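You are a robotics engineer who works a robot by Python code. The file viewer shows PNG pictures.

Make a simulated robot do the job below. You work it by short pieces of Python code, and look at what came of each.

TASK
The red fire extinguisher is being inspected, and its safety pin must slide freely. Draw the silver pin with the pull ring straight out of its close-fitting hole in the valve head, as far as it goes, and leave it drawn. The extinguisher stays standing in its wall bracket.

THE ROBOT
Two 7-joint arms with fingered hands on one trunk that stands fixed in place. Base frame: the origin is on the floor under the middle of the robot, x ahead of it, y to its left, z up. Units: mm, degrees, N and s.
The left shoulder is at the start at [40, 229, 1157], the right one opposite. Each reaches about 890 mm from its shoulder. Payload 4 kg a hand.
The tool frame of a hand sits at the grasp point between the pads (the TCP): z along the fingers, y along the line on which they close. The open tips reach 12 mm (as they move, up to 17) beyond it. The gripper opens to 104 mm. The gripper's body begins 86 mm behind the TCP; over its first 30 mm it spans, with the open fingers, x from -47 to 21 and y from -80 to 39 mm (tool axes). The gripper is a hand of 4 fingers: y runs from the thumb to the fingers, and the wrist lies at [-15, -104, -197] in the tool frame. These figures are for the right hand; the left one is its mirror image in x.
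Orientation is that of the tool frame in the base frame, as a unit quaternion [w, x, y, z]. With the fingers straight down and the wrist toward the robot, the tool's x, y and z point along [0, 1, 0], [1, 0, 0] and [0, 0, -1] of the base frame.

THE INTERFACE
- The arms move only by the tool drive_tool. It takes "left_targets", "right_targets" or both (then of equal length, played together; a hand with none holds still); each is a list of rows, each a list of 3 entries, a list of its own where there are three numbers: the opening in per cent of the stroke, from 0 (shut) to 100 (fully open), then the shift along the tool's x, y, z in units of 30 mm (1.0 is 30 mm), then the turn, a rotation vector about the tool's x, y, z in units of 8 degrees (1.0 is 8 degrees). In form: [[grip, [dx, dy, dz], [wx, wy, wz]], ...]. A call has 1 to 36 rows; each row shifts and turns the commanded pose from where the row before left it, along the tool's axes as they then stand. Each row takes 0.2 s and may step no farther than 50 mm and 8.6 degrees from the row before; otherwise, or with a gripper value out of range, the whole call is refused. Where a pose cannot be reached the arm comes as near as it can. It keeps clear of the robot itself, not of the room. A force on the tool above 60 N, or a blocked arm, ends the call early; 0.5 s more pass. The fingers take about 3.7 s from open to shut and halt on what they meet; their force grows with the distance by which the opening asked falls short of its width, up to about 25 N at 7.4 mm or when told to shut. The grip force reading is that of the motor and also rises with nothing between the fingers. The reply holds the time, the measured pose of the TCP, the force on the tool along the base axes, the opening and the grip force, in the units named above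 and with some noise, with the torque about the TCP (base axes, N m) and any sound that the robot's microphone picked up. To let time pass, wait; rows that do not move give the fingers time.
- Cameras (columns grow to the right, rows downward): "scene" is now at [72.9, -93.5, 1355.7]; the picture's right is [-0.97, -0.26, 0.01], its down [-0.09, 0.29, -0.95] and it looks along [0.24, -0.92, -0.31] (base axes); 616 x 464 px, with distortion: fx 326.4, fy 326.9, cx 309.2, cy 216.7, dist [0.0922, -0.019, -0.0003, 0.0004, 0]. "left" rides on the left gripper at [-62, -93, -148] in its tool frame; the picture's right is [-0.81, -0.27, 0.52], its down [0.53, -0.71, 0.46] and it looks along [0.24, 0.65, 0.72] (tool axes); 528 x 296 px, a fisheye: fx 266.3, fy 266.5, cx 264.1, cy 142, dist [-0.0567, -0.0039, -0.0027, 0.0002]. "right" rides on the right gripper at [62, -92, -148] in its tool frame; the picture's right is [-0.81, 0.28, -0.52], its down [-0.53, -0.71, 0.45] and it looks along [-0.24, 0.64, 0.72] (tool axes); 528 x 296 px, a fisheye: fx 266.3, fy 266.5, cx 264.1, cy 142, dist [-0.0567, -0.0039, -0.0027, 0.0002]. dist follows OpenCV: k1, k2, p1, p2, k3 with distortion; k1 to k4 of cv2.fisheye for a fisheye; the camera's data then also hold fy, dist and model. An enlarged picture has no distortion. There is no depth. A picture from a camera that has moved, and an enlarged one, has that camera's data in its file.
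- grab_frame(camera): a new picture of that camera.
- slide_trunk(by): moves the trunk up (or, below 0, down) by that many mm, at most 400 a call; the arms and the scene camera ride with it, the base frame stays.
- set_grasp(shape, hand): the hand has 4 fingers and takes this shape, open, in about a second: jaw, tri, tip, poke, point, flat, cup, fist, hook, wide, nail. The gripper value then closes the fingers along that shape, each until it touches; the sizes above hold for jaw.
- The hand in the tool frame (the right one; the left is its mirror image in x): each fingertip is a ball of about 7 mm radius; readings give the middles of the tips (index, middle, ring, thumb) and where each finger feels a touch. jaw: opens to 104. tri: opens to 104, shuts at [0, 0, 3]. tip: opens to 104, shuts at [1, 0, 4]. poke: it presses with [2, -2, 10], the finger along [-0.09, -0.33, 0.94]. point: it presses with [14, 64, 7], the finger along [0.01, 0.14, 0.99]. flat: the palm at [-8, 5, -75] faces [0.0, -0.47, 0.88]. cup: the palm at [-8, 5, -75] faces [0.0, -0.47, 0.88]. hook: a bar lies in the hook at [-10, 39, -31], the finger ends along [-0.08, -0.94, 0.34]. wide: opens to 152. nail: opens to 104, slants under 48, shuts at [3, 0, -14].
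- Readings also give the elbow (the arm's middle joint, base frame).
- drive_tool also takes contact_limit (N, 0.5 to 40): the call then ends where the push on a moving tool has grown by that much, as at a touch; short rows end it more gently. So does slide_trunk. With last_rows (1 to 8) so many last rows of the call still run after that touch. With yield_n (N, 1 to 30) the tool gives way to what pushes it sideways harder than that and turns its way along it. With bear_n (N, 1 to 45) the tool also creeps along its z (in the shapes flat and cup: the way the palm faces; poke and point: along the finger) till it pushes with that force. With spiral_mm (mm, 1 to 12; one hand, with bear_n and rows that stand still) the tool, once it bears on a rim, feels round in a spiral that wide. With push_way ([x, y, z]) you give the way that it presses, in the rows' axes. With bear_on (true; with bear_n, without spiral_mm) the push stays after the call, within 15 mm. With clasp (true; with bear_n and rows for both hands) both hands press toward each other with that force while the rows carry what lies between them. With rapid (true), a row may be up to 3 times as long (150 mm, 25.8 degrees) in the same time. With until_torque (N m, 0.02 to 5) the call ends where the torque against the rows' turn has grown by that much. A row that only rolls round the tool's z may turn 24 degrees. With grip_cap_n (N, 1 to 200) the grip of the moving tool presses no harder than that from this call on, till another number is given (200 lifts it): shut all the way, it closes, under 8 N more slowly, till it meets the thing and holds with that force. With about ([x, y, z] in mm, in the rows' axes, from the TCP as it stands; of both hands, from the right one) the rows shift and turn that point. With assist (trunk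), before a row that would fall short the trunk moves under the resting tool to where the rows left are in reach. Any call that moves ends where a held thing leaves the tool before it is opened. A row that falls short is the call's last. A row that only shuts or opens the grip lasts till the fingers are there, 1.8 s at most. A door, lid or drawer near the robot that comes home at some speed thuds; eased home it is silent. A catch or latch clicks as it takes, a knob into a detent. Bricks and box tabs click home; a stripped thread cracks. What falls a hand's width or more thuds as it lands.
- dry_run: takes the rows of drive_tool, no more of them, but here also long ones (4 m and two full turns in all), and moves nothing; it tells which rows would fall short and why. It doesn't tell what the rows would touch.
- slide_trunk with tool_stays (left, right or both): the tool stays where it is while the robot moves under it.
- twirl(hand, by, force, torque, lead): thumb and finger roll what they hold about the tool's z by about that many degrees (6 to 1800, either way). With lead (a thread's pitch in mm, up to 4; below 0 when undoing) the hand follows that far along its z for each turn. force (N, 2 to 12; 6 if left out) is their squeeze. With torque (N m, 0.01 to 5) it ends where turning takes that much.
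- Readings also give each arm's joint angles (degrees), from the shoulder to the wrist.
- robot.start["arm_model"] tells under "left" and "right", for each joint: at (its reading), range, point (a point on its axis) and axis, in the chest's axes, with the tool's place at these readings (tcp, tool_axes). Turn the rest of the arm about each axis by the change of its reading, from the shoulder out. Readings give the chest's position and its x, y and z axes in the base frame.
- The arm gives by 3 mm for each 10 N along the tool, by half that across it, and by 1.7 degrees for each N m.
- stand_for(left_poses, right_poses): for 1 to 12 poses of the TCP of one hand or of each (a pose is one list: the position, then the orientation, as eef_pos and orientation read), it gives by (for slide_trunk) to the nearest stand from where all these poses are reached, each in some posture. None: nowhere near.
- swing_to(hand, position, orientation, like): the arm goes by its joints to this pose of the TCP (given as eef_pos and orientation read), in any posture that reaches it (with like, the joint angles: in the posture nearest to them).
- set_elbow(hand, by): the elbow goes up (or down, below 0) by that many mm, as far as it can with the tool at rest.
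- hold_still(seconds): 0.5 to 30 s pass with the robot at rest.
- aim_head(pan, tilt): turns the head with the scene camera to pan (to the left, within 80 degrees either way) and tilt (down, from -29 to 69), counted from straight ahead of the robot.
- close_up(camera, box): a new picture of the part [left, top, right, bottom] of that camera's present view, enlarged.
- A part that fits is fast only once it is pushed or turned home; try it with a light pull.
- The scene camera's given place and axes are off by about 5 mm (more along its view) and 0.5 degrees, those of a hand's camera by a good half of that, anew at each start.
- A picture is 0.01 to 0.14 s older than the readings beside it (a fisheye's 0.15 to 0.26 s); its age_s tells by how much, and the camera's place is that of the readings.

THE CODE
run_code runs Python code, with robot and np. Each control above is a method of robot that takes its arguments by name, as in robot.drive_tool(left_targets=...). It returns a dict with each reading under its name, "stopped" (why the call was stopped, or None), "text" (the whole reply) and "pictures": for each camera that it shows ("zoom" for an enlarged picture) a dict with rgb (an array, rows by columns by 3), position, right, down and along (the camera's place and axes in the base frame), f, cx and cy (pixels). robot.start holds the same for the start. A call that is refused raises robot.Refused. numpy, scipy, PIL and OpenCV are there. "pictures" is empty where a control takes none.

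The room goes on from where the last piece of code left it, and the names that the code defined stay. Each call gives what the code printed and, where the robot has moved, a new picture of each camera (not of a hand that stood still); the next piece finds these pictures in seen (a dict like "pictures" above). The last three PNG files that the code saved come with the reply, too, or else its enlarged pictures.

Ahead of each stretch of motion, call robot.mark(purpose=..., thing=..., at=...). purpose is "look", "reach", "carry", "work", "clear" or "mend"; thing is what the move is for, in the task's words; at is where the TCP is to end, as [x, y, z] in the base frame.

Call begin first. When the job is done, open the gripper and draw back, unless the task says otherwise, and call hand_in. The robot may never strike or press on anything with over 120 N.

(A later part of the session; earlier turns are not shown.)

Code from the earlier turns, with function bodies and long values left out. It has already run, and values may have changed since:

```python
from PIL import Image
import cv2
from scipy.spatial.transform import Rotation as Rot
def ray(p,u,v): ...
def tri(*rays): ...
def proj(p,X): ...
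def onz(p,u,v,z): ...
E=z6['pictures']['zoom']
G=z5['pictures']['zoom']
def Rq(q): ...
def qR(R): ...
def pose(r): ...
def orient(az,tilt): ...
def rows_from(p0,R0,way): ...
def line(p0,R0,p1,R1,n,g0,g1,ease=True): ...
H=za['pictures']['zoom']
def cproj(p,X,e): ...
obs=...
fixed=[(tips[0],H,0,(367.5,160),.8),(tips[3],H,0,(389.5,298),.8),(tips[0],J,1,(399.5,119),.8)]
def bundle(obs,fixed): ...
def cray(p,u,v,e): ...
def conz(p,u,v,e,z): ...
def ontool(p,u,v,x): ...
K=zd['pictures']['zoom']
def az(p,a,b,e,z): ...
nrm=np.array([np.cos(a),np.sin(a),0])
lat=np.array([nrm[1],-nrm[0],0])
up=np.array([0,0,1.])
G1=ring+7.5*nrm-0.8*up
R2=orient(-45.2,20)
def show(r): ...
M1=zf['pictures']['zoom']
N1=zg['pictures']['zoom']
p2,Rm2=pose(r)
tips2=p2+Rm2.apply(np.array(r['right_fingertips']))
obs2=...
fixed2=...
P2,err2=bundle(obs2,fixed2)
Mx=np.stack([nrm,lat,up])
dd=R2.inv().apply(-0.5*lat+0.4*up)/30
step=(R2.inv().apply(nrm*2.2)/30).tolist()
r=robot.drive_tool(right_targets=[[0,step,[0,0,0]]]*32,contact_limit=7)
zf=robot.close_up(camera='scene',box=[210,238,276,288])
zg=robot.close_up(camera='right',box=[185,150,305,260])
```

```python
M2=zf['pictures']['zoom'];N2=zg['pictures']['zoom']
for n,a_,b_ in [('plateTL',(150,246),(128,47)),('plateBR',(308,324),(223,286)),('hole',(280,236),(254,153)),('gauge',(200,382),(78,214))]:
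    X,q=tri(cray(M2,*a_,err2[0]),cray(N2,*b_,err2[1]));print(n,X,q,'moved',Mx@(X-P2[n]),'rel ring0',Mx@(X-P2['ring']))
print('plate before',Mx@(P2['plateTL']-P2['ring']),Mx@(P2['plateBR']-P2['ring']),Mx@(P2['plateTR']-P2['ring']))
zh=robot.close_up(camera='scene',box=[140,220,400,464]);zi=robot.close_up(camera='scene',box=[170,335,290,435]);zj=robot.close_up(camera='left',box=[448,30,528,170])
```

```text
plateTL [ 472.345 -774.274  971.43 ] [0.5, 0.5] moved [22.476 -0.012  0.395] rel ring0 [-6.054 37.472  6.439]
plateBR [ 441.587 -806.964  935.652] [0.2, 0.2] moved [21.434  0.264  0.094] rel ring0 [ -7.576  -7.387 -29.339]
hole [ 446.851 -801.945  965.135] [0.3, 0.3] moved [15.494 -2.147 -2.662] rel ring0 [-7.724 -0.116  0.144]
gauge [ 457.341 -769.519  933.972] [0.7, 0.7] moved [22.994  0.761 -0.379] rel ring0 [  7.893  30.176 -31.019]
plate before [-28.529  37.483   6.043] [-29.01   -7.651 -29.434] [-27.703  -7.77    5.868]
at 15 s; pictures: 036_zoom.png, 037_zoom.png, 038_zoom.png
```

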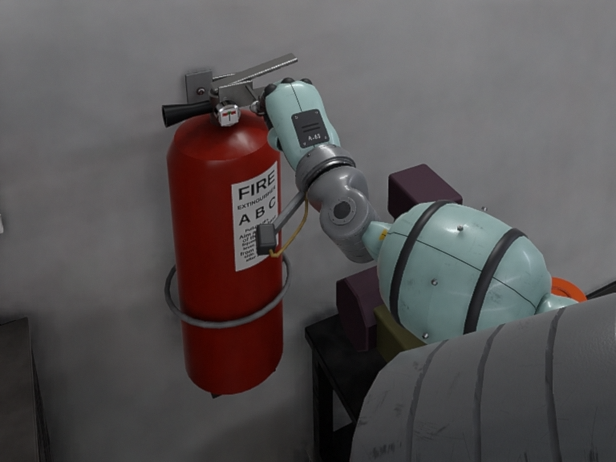

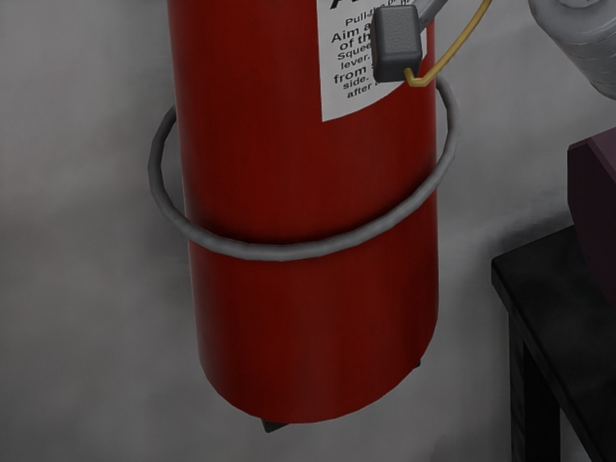

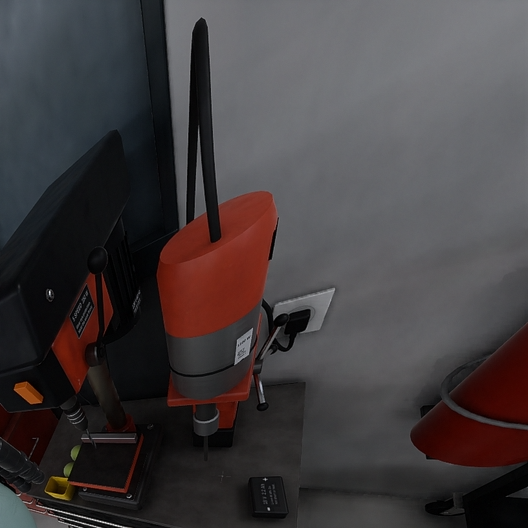

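```python
p3,Rm3=pose(r)
ax=nrm*np.cos(np.radians(2.6))-up*np.sin(np.radians(2.6))
robot.mark(purpose='work',thing='safety pin',at=(p3+ax*6).tolist())
step=(R2.inv().apply(ax*1.1)/30).tolist()
r=robot.drive_tool(right_targets=[[0,step,[0,0,0]]]*30,contact_limit=12)
show(r)
zf=robot.close_up(camera='scene',box=[210,238,276,288]);zg=robot.close_up(camera='right',box=[185,150,305,260])
```

```text
t 18.3 stopped stopped in row 12 (right hand): the force on the tool changed by as much as was asked; the commanded pose now lies on the row's line, as far along as the tool got
 pos [ 400.8 -753.3  959.5] rel(n,lat,up) [59.327  0.005 -5.6  ] rot err [ 0.492  0.077 -0.087]
 F(n,lat,up) [-10.606   0.178   0.4  ] T [0.11, -0.11, -0.03] gap 0.0 grip 25.2 [[2.8, -4.3, 0.8], [-9.0, -1.5, -59.2], [-24.8, -4.2, -66.5], [-6.2, -3.2, 0.0]]
  right_touch: [[1.5, -2.4, -4.5], -, -, [-4.2, -3.8, -6.6]]
  stopped in row 12 (right hand): the force on the tool changed by as much as was asked; the commanded pose now lies on the row's line, as far along as the tool got
at 18 s; pictures: scene, right, 040_zoom.png, 041_zoom.png
```

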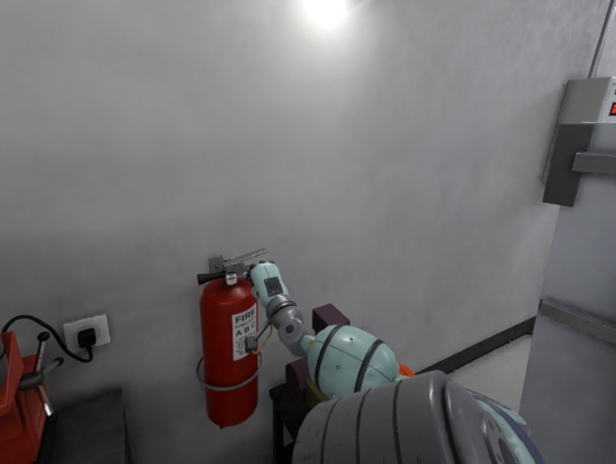

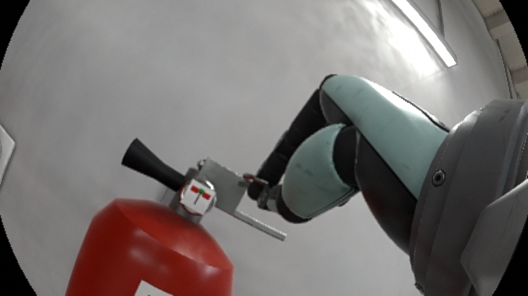

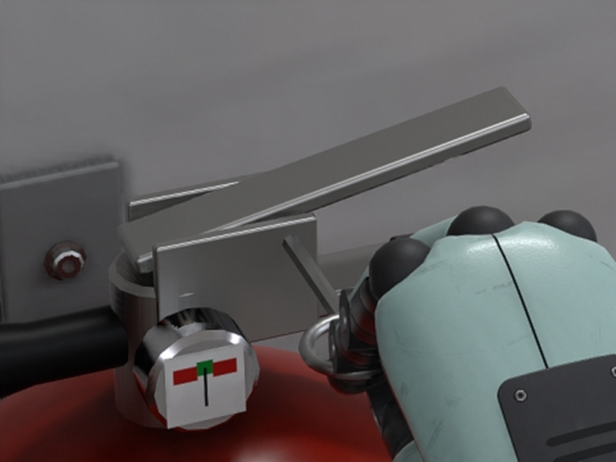

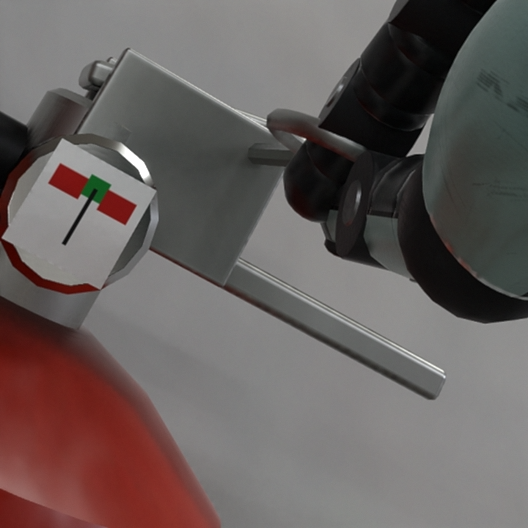

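```python
M3=zf['pictures']['zoom'];N3=zg['pictures']['zoom']
for n,a_,b_ in [('plateTL',(158,250),(129,48)),('plateBR',(317,329),(224,287)),('hole',(288,241),(255,154)),('gauge',(206,387),(78,214))]:
    X,q=tri(cray(M3,*a_,err2[0]),cray(N3,*b_,err2[1]));print(n,X,q,'moved',Mx@(X-P2[n]),'rel ring0',Mx@(X-P2['ring']))
zi2=robot.close_up(camera='scene',box=[170,335,290,435]);zj2=robot.close_up(camera='left',box=[448,30,528,170]);zh2=robot.close_up(camera='scene',box=[140,220,400,464])
ims=[np.clip(x[330:420,170:300].astype(float)*2,0,255).astype(np.uint8) for x in (E['rgb'],zh['pictures']['zoom']['rgb'],zh2['pictures']['zoom']['rgb'])]
ims2=[np.clip(x[385:475,398:528].astype(float)*2.5,0,255).astype(np.uint8) for x in (G['rgb'],zj['pictures']['zoom']['rgb'],zj2['pictures']['zoom']['rgb'])]
Image.fromarray(cv2.resize(np.vstack([np.hstack(ims),np.hstack(ims2)]),None,fx=3,fy=3,interpolation=cv2.INTER_CUBIC)).save('base.png')
```

```text
plateTL [ 469.395 -774.091  970.817] [0.1, 0.1] moved [24.684 -1.976 -0.218] rel ring0 [-3.845 35.507  5.826]
plateBR [ 438.031 -806.459  934.824] [0.9, 0.9] moved [24.297 -1.904 -0.733] rel ring0 [ -4.712  -9.555 -30.167]
hole [ 443.386 -801.212  964.43 ] [0.5, 0.5] moved [18.456 -4.09  -3.367] rel ring0 [-4.762 -2.058 -0.561]
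gauge [ 454.839 -769.288  933.119] [0.0, 0.0] moved [24.921 -0.852 -1.232] rel ring0 [  9.82   28.563 -31.872]
at 18 s; pictures: base.png
```

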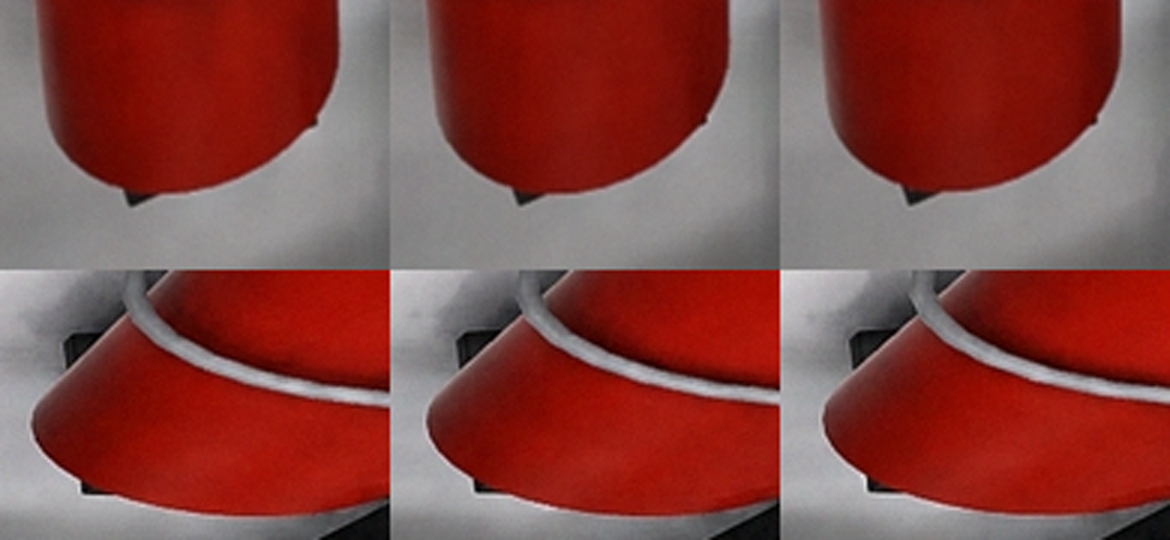

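```python
for p in (K,M1,M2,M3,N1,N2,N3): print(p['position'],p['right'],p['along'],p['f'],p['cx'],p['cy'])
def track(a,b,uv,h=14):
    u,v=uv;ga=cv2.cvtColor(a['rgb'],cv2.COLOR_RGB2GRAY);gb=cv2.cvtColor(b['rgb'],cv2.COLOR_RGB2GRAY)
    t=ga[v-h:v+h+1,u-h:u+h+1];m=cv2.matchTemplate(gb,t,cv2.TM_CCOEFF_NORMED)
    mask=np.zeros_like(m,np.uint8);mask[max(0,v-h-45):v-h+45,max(0,u-h-45):u-h+45]=1
    _,s,_,(x,y)=cv2.minMaxLoc(m,mask)
    dx=0.5*(m[y,x-1]-m[y,x+1])/(m[y,x-1]-2*m[y,x]+m[y,x+1]);dy=0.5*(m[y-1,x]-m[y+1,x])/(m[y-1,x]-2*m[y,x]+m[y+1,x])
    return np.array([x+dx+h-u,y+dy+h-v,s])
for n,uv in [('TL',(150,246)),('hole',(280,236)),('gauge',(200,382)),('ringL',(302,338)),('bolt',(67,262)),('screw',(513,385)),('levertip',(515,115))]: print(n,track(M2,M3,uv))
for n,uv in [('TL',(128,47)),('BR',(223,286)),('gauge',(78,214)),('ring',(280,120)),('levertip',(438,385))]: print(n,track(N2,N3,uv))
Image.fromarray(cv2.resize(np.clip(np.hstack([M2['rgb'][200:390,250:400],M3['rgb'][205:395,258:408]])*1.6,0,255).astype(np.uint8),None,fx=4,fy=4,interpolation=cv2.INTER_CUBIC)).save('pin.png')
```

```text
[  72.7  -93.4 1356. ] [-0.966 -0.257  0.013] [ 0.24  -0.92  -0.308] 3987.1 1147.5 -342.8
[  73.1  -93.6 1356.2] [-0.966 -0.257  0.013] [ 0.24  -0.92  -0.308] 3031.8 918.3 -196.1
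[  74.2  -95.1 1355.5] [-0.966 -0.257  0.014] [ 0.24  -0.92  -0.309] 3031.8 918.3 -196.1
[  74.7  -95.5 1355.5] [-0.966 -0.257  0.014] [ 0.24 -0.92 -0.31] 3031.8 918.3 -196.1
[ 360.4 -624.7  928.6] [-0.85  -0.298  0.435] [ 0.466 -0.811  0.355] 1276.4 312.8 -38.4
[ 328.1 -591.7  924.4] [-0.851 -0.298  0.433] [ 0.464 -0.814  0.351] 1046.4 351.2 -13.9
[ 324.3 -589.5  923.7] [-0.851 -0.295  0.434] [ 0.461 -0.815  0.35 ] 1046.4 351.2 -13.9
TL [7.551 3.77  0.976]
hole [8.201 4.897 0.953]
gauge [6.414 4.824 0.967]
ringL [5.269 7.878 0.864]
bolt [ 0.805 -0.529  0.965]
screw [ 8.494 10.566  0.88 ]
levertip [11.831  5.956  0.99 ]
TL [1.342 1.385 0.955]
BR [ 1.135 -0.059  0.994]
gauge [-5.981 10.034  0.999]
ring [-5.317 -1.554  0.858]
levertip [2.476 0.607 0.975]
at 18 s; pictures: pin.png
```

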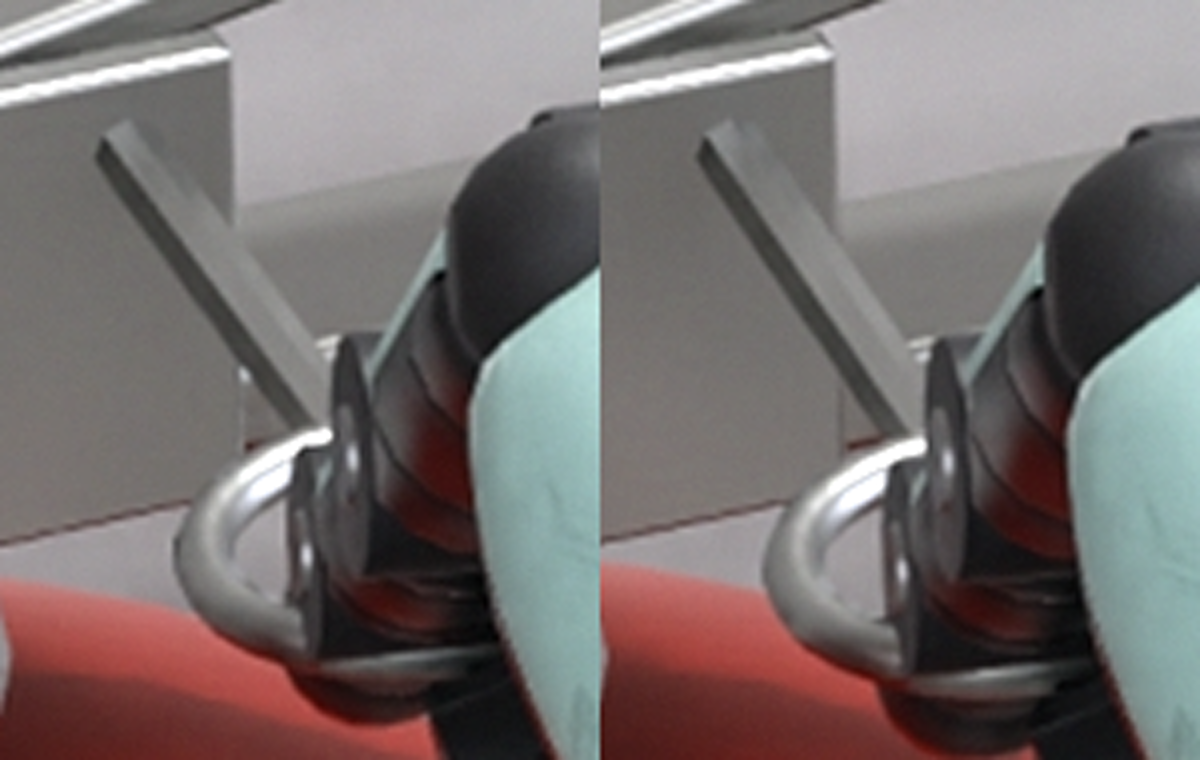

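```python
p4,Rm4=pose(r)
back=-nrm+up*0.11+lat*0.02
robot.mark(purpose='mend',thing='fire extinguisher',at=(p4+back*25).tolist())
rows=[[0,(R2.inv().apply(back*s)/30).tolist(),[0,0,0]] for s in [1.5,2.5,3,3,3,3,2.5,2,1.5]+[0.8]*8]
r=robot.drive_tool(right_targets=rows,contact_limit=8)
show(r)
zf=robot.close_up(camera='scene',box=[210,238,276,288]);zg=robot.close_up(camera='right',box=[185,150,305,260])
```

```text
t 22.1 stopped None
 pos [ 420.7 -774.8  962.2] rel(n,lat,up) [30.049 -1.024 -2.9  ] rot err [ 0.639  0.138 -0.097]
 F(n,lat,up) [-8.132 -0.042 -1.3  ] T [0.16, -0.18, -0.04] gap 0.0 grip 25.2 [[2.8, -4.3, 0.8], [-9.0, -1.5, -59.2], [-24.8, -4.2, -66.5], [-6.2, -3.2, 0.0]]
  right_touch: [[5.4, -1.2, -13.2], -, -, [-4.0, -3.9, -8.6]]
at 22 s; pictures: scene, right, 047_zoom.png, 048_zoom.png
```

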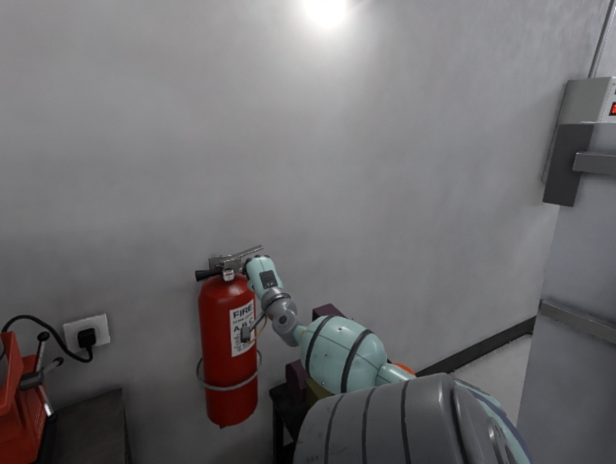

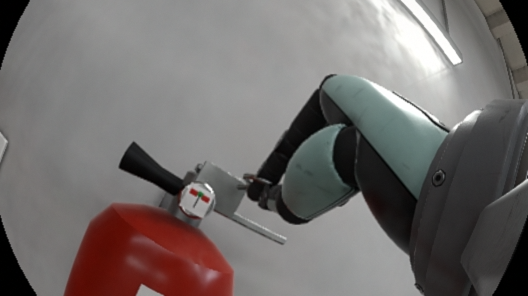

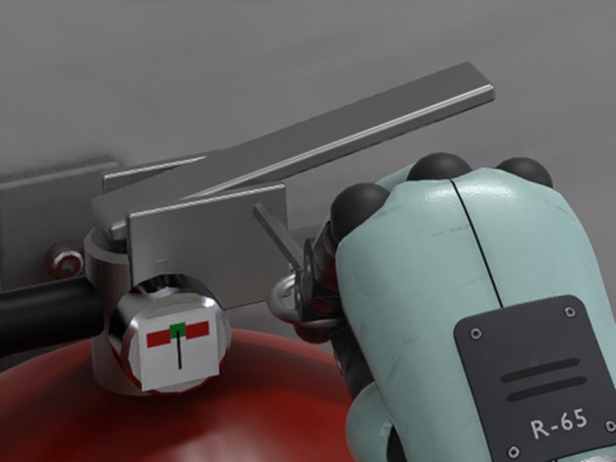

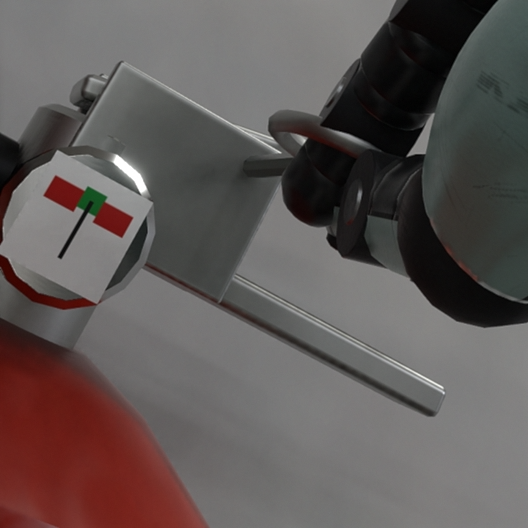

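```python
M4=zf['pictures']['zoom'];N4=zg['pictures']['zoom']
for n,a_,b_ in [('plateTL',(131,217),(123,62)),('plateBR',(291,296),(220,303)),('hole',(260,208),(250,166)),('gauge',(179,347),(74,227))]:
    X,q=tri(cray(M4,*a_,err2[0]),cray(N4,*b_,err2[1]));print(n,X,q,'moved',Mx@(X-P2[n]),'rel ring0',Mx@(X-P2['ring']))
p5,Rm5=pose(r)
robot.mark(purpose='mend',thing='fire extinguisher',at=(p5-nrm*2).tolist())
rows=[[0,(R2.inv().apply(-nrm*0.7)/30).tolist(),[0,0,0]]]*9
r=robot.drive_tool(right_targets=rows,contact_limit=4)
show(r)
zf=robot.close_up(camera='scene',box=[210,238,276,288]);zg=robot.close_up(camera='right',box=[185,150,305,260])
```

```text
plateTL [ 486.278 -790.71   970.832] [0.4, 0.4] moved [ 0.996 -1.706 -0.202] rel ring0 [-27.533  35.777   5.841]
plateBR [ 453.817 -821.776  935.3  ] [0.6, 0.6] moved [ 2.306 -1.495 -0.258] rel ring0 [-26.704  -9.146 -29.691]
hole [ 460.087 -817.168  964.914] [0.3, 0.3] moved [-4.634 -3.483 -2.883] rel ring0 [-27.852  -1.451  -0.077]
gauge [ 471.399 -785.752  934.505] [0.2, 0.2] moved [ 1.571 -0.702  0.154] rel ring0 [-13.531  28.713 -30.486]
t 24.0 stopped None
 pos [ 422.6 -775.2  963.6] rel(n,lat,up) [28.426  0.042 -1.5  ] rot err [ 0.405  0.041 -0.112]
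 F(n,lat,up) [-4.248 -1.399 -0.7  ] T [0.06, -0.14, -0.02] gap 0.0 grip 24.7 [[4.1, -4.8, 1.5], [-9.0, -1.5, -59.2], [-24.8, -4.2, -66.5], [-5.7, -3.2, -0.2]]
  right_touch: [[5.0, -1.9, -15.2], -, -, [-4.8, -4.1, -7.6]]
at 24 s; pictures: scene, right, 051_zoom.png, 052_zoom.png
```

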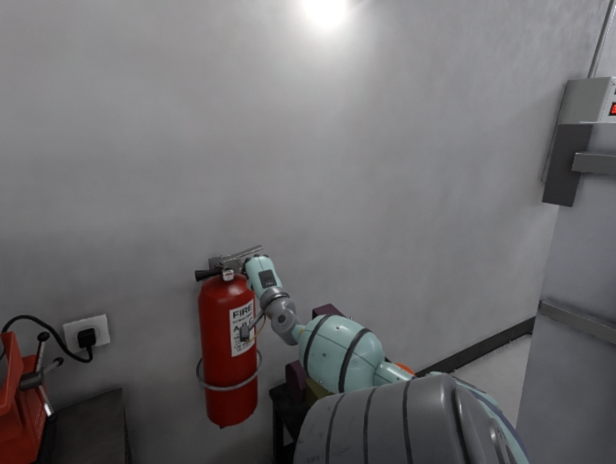

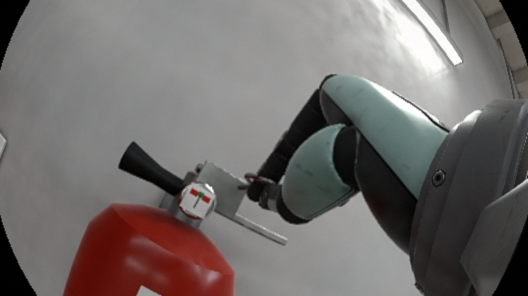

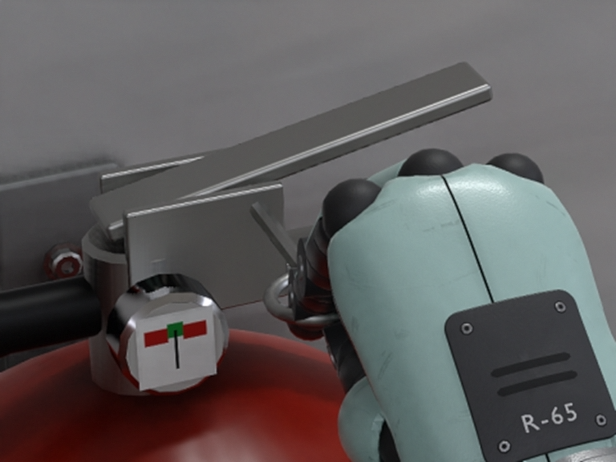

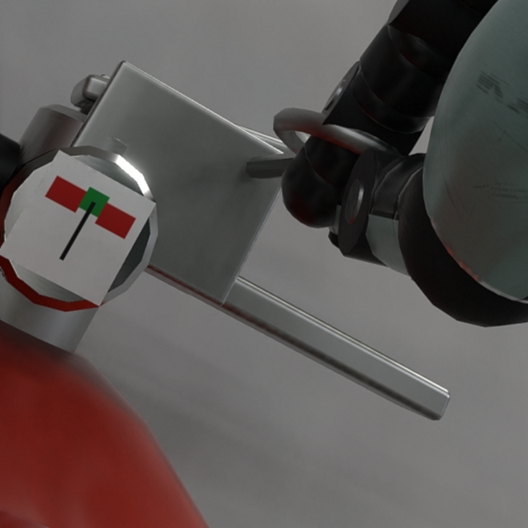

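```python
M5=zf['pictures']['zoom'];N5=zg['pictures']['zoom']
p6,Rm6=pose(r)
robot.mark(purpose='clear',thing='pull ring of the safety pin',at=(p6+nrm*4).tolist())
rows=[[36,(R2.inv().apply(nrm*s)/30).tolist(),[0,0,0]] for s in (0.4,0.8,1.0,0.8,0.4)]+[[36,[0,0,0],[0,0,0]]]*2
r=robot.drive_tool(right_targets=rows)
show(r)
zf=robot.close_up(camera='scene',box=[210,238,276,288]);zg=robot.close_up(camera='right',box=[185,150,305,260])
```

```text
t 27.2 stopped None
 pos [ 419.1 -772.5  967.5] rel(n,lat,up) [32.808 -0.539  2.4  ] rot err [0.493 0.321 0.051]
 F(n,lat,up) [-0.563  0.85  -0.8  ] T [0.02, 0.02, 0.0] gap 37.9 grip 0.1 [[0.0, 25.5, 4.0], [-8.6, -4.2, -46.7], [-25.6, -6.9, -56.2], [-0.4, -27.1, 3.1]]
  right_mean force: [0.15, 0.13, 0.18]
at 27 s; pictures: scene, right, 055_zoom.png, 056_zoom.png
```

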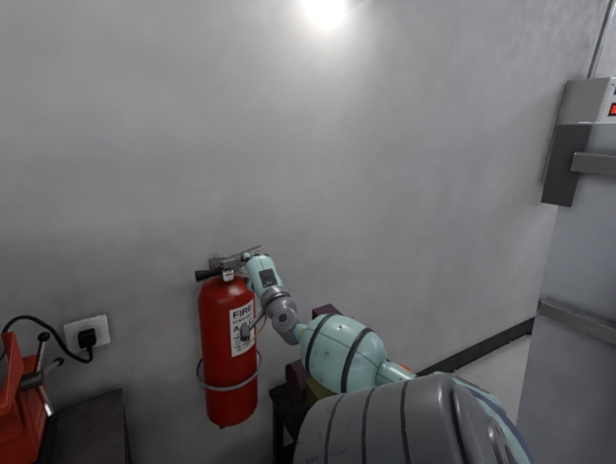

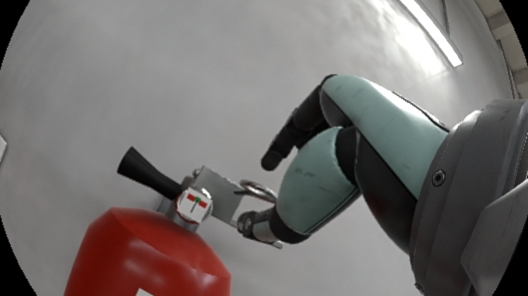

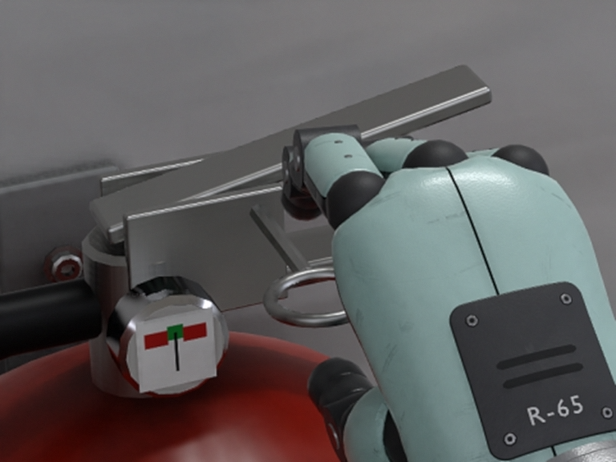

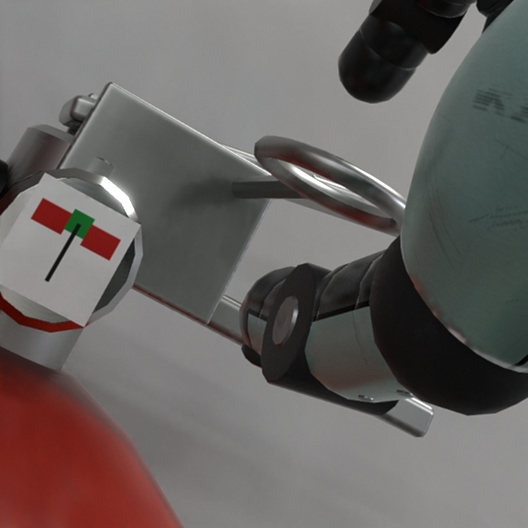

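```python
M6=zf['pictures']['zoom'];N6=zg['pictures']['zoom']
crops=[]
h0=np.array([260,208])
for nm,m,g in (('M1',M1,None),('M3',M3,None),('M4',M4,None),('M5',M5,None),('M6',M6,None)):
    t=track(M4,m,(260,205),h=9) if m is not M4 else np.zeros(3)
    h=h0+t[:2];print(nm,h,t[2])
    Aff=np.array([[3,0,-3*(h[0]-30)],[0,3,-3*(h[1]-20)]],float)
    c=cv2.warpAffine(np.clip(m['rgb']*1.6,0,255).astype(np.uint8),Aff,(330,500),flags=cv2.INTER_CUBIC)
    for y in range(60,500,60): cv2.line(c,(0,y),(330,y),(0,255,0),1)
    crops.append(c)
Image.fromarray(np.hstack(crops)).save('cmp.png')
for nm,n_,uv,huv in (('before',N1,(287,181),(219,192)),('after',N6,(334,184),(237,189))):
    print(nm,Mx@(conz(n_,*uv,err2[1],965)-P2['ring']),Mx@(conz(n_,*huv,err2[1],965)-P2['ring']))
for s,tl in ((0,0),(28,0),(30,0),(32,0),(28,3),(30,3),(32,3)):
    hole=P2['ring']-28*nrm+(24*nrm if tl else 0);yaw=np.radians(-1.4 if s else 0)
    n2=Rot.from_rotvec([0,0,yaw]).apply(nrm);l2=np.array([n2[1],-n2[0],0]);a2=n2*np.cos(np.radians(tl))-up*np.sin(np.radians(tl))
    c=hole+a2*(28+s);th=np.linspace(0,2*np.pi,180)
    q=np.array([cproj(M6,c+13.7*(np.cos(t)*a2+np.sin(t)*l2),err2[0])[0] for t in th])-cproj(M6,hole,err2[0])[0]
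    print(s,tl,'left',q[q[:,0].argmin()]-[7,0],'top',q[:,1].min()-7,'bottom',q[:,1].max()+7)
```

```text
M1 [286.035 166.846] 0.552512526512146
M3 [289.841 241.242] 0.9145850539207458
M4 [260. 208.] 0.0
M5 [257.491 207.583] 0.9446762800216675
M6 [257.398 209.657] 0.8636803030967712
before [0.923 0.475 0.009] [-35.897  -1.148   0.009]
after [30.004 -1.423  0.009] [-34.708  -2.733   0.009]
0 0 left [-25.096  41.931] top 9.72993950124004 bottom 67.38573083428977
28 0 left [ 2.11  83.822] top 49.898034465043764 bottom 110.09358661276426
30 0 left [ 4.287 86.85 ] top 52.816403680529646 bottom 113.19927399897662
32 0 left [ 6.473 89.891] top 55.746342379948004 bottom 116.31766669801286
28 3 left [ 4.413 96.899] top 60.05210643303539 bottom 127.05499536612169
30 3 left [  6.719 100.439] top 63.46628902755319 bottom 130.6868640047637
32 3 left [  9.033 103.059] top 66.89403063677182 bottom 134.33361880322943
at 27 s; pictures: cmp.png
```

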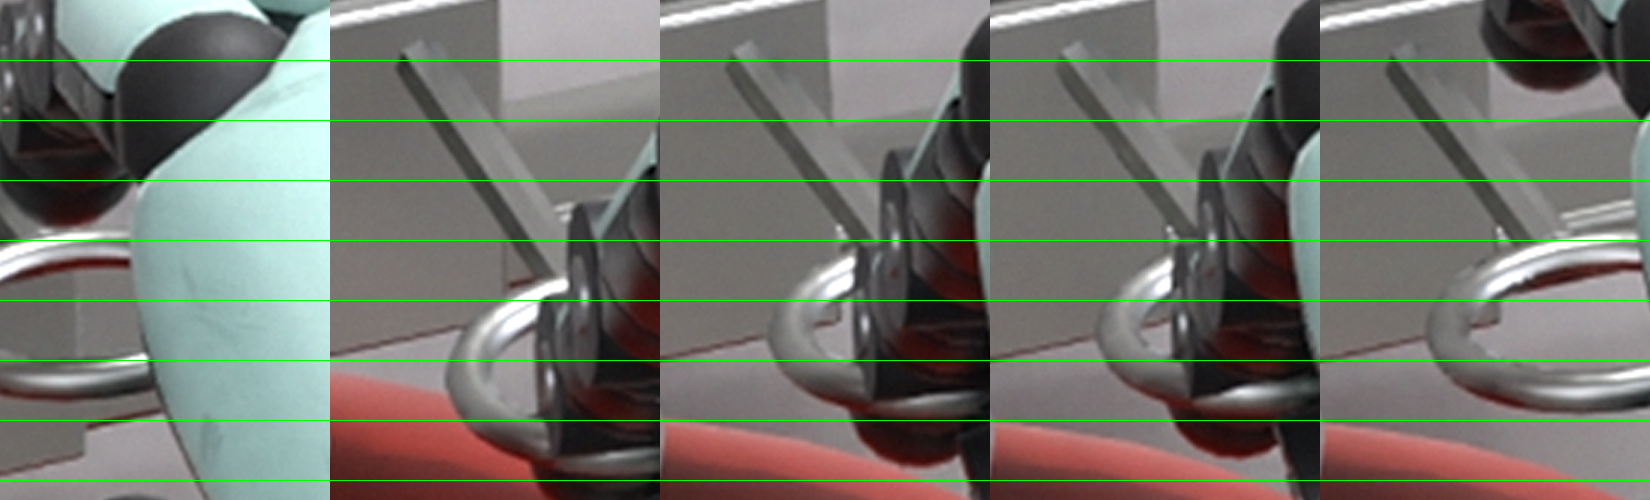

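```python
p7,Rm7=pose(r)
end=p7+nrm*120+up*35
rows=rows_from(p7,Rm7,line(p7,Rm7,end,Rm7,9,40,100))
t=robot.dry_run(right_targets=rows)['text'];print(t)
if t.startswith('every row'):
    robot.mark(purpose='clear',thing='fire extinguisher',at=end.tolist())
    r=robot.drive_tool(right_targets=rows)
    show(r)
zf=robot.close_up(camera='scene',box=[190,228,292,305]);zg=robot.close_up(camera='right',box=[130,170,250,290]);zh3=robot.close_up(camera='scene',box=[140,220,400,464])
```

```text
every row is in reach
right fingertips at the last pose, as now bent (base frame): [[344.0, -696.0, 1024.0], [297.0, -661.0, 1014.0], [279.0, -665.0, 1014.0], [331.0, -682.0, 975.0]]
t 29.5 stopped None
 pos [ 334.2 -685.9 1002.1] rel(n,lat,up) [154.08   0.24  37.  ] rot err [ 0.013  0.154 -0.125]
 F(n,lat,up) [0.142 0.282 0.4  ] T [-0.01, 0.0, 0.03] gap 91.6 grip 0.0 [[0.2, 52.3, 4.1], [-8.6, -4.2, -46.7], [-25.6, -6.9, -56.2], [-1.3, -53.1, 2.9]]
at 30 s; pictures: scene, right, 060_zoom.png, 061_zoom.png, 062_zoom.png
```

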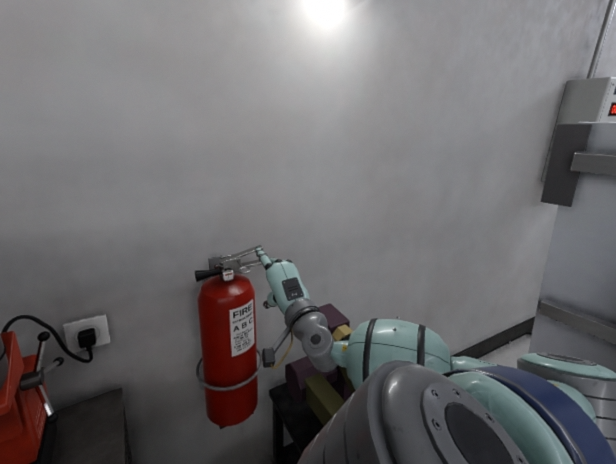

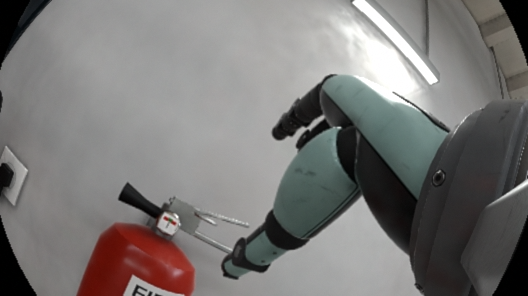

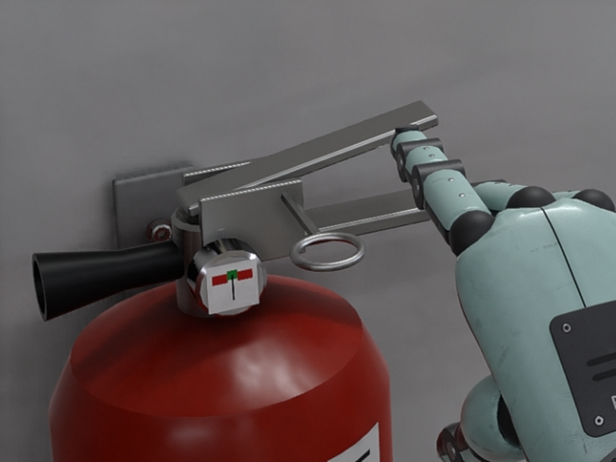

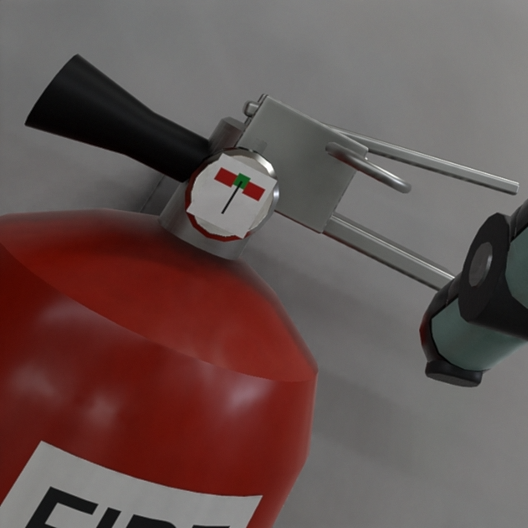

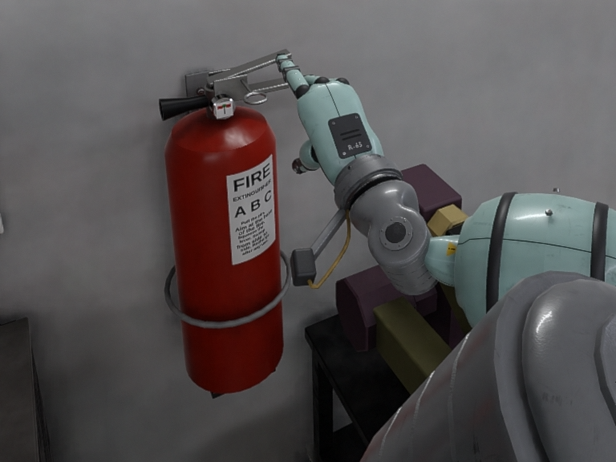

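```python
M7=zf['pictures']['zoom']
for nm,p,h,c in (('before',H,(282.5,198),(304.5,223.5)),('after',M7,(285,196),(327.5,251.5))):
    a_=conz(p,*h,err2[0],965);b_=conz(p,*c,err2[0],965);print(nm,'hole',a_,'ring',b_,'length',np.linalg.norm(b_-a_))
```

```text
before hole [ 462.145 -816.962  965.   ] ring [ 441.521 -796.7    965.   ] length 28.9122741503537
after hole [ 461.    -816.803  965.   ] ring [ 419.699 -773.369  965.   ] length 59.93526015981118
at 30 s; pictures: none, as the robot has not moved
```

Request:
hand_in()

```text
Handed in.
```

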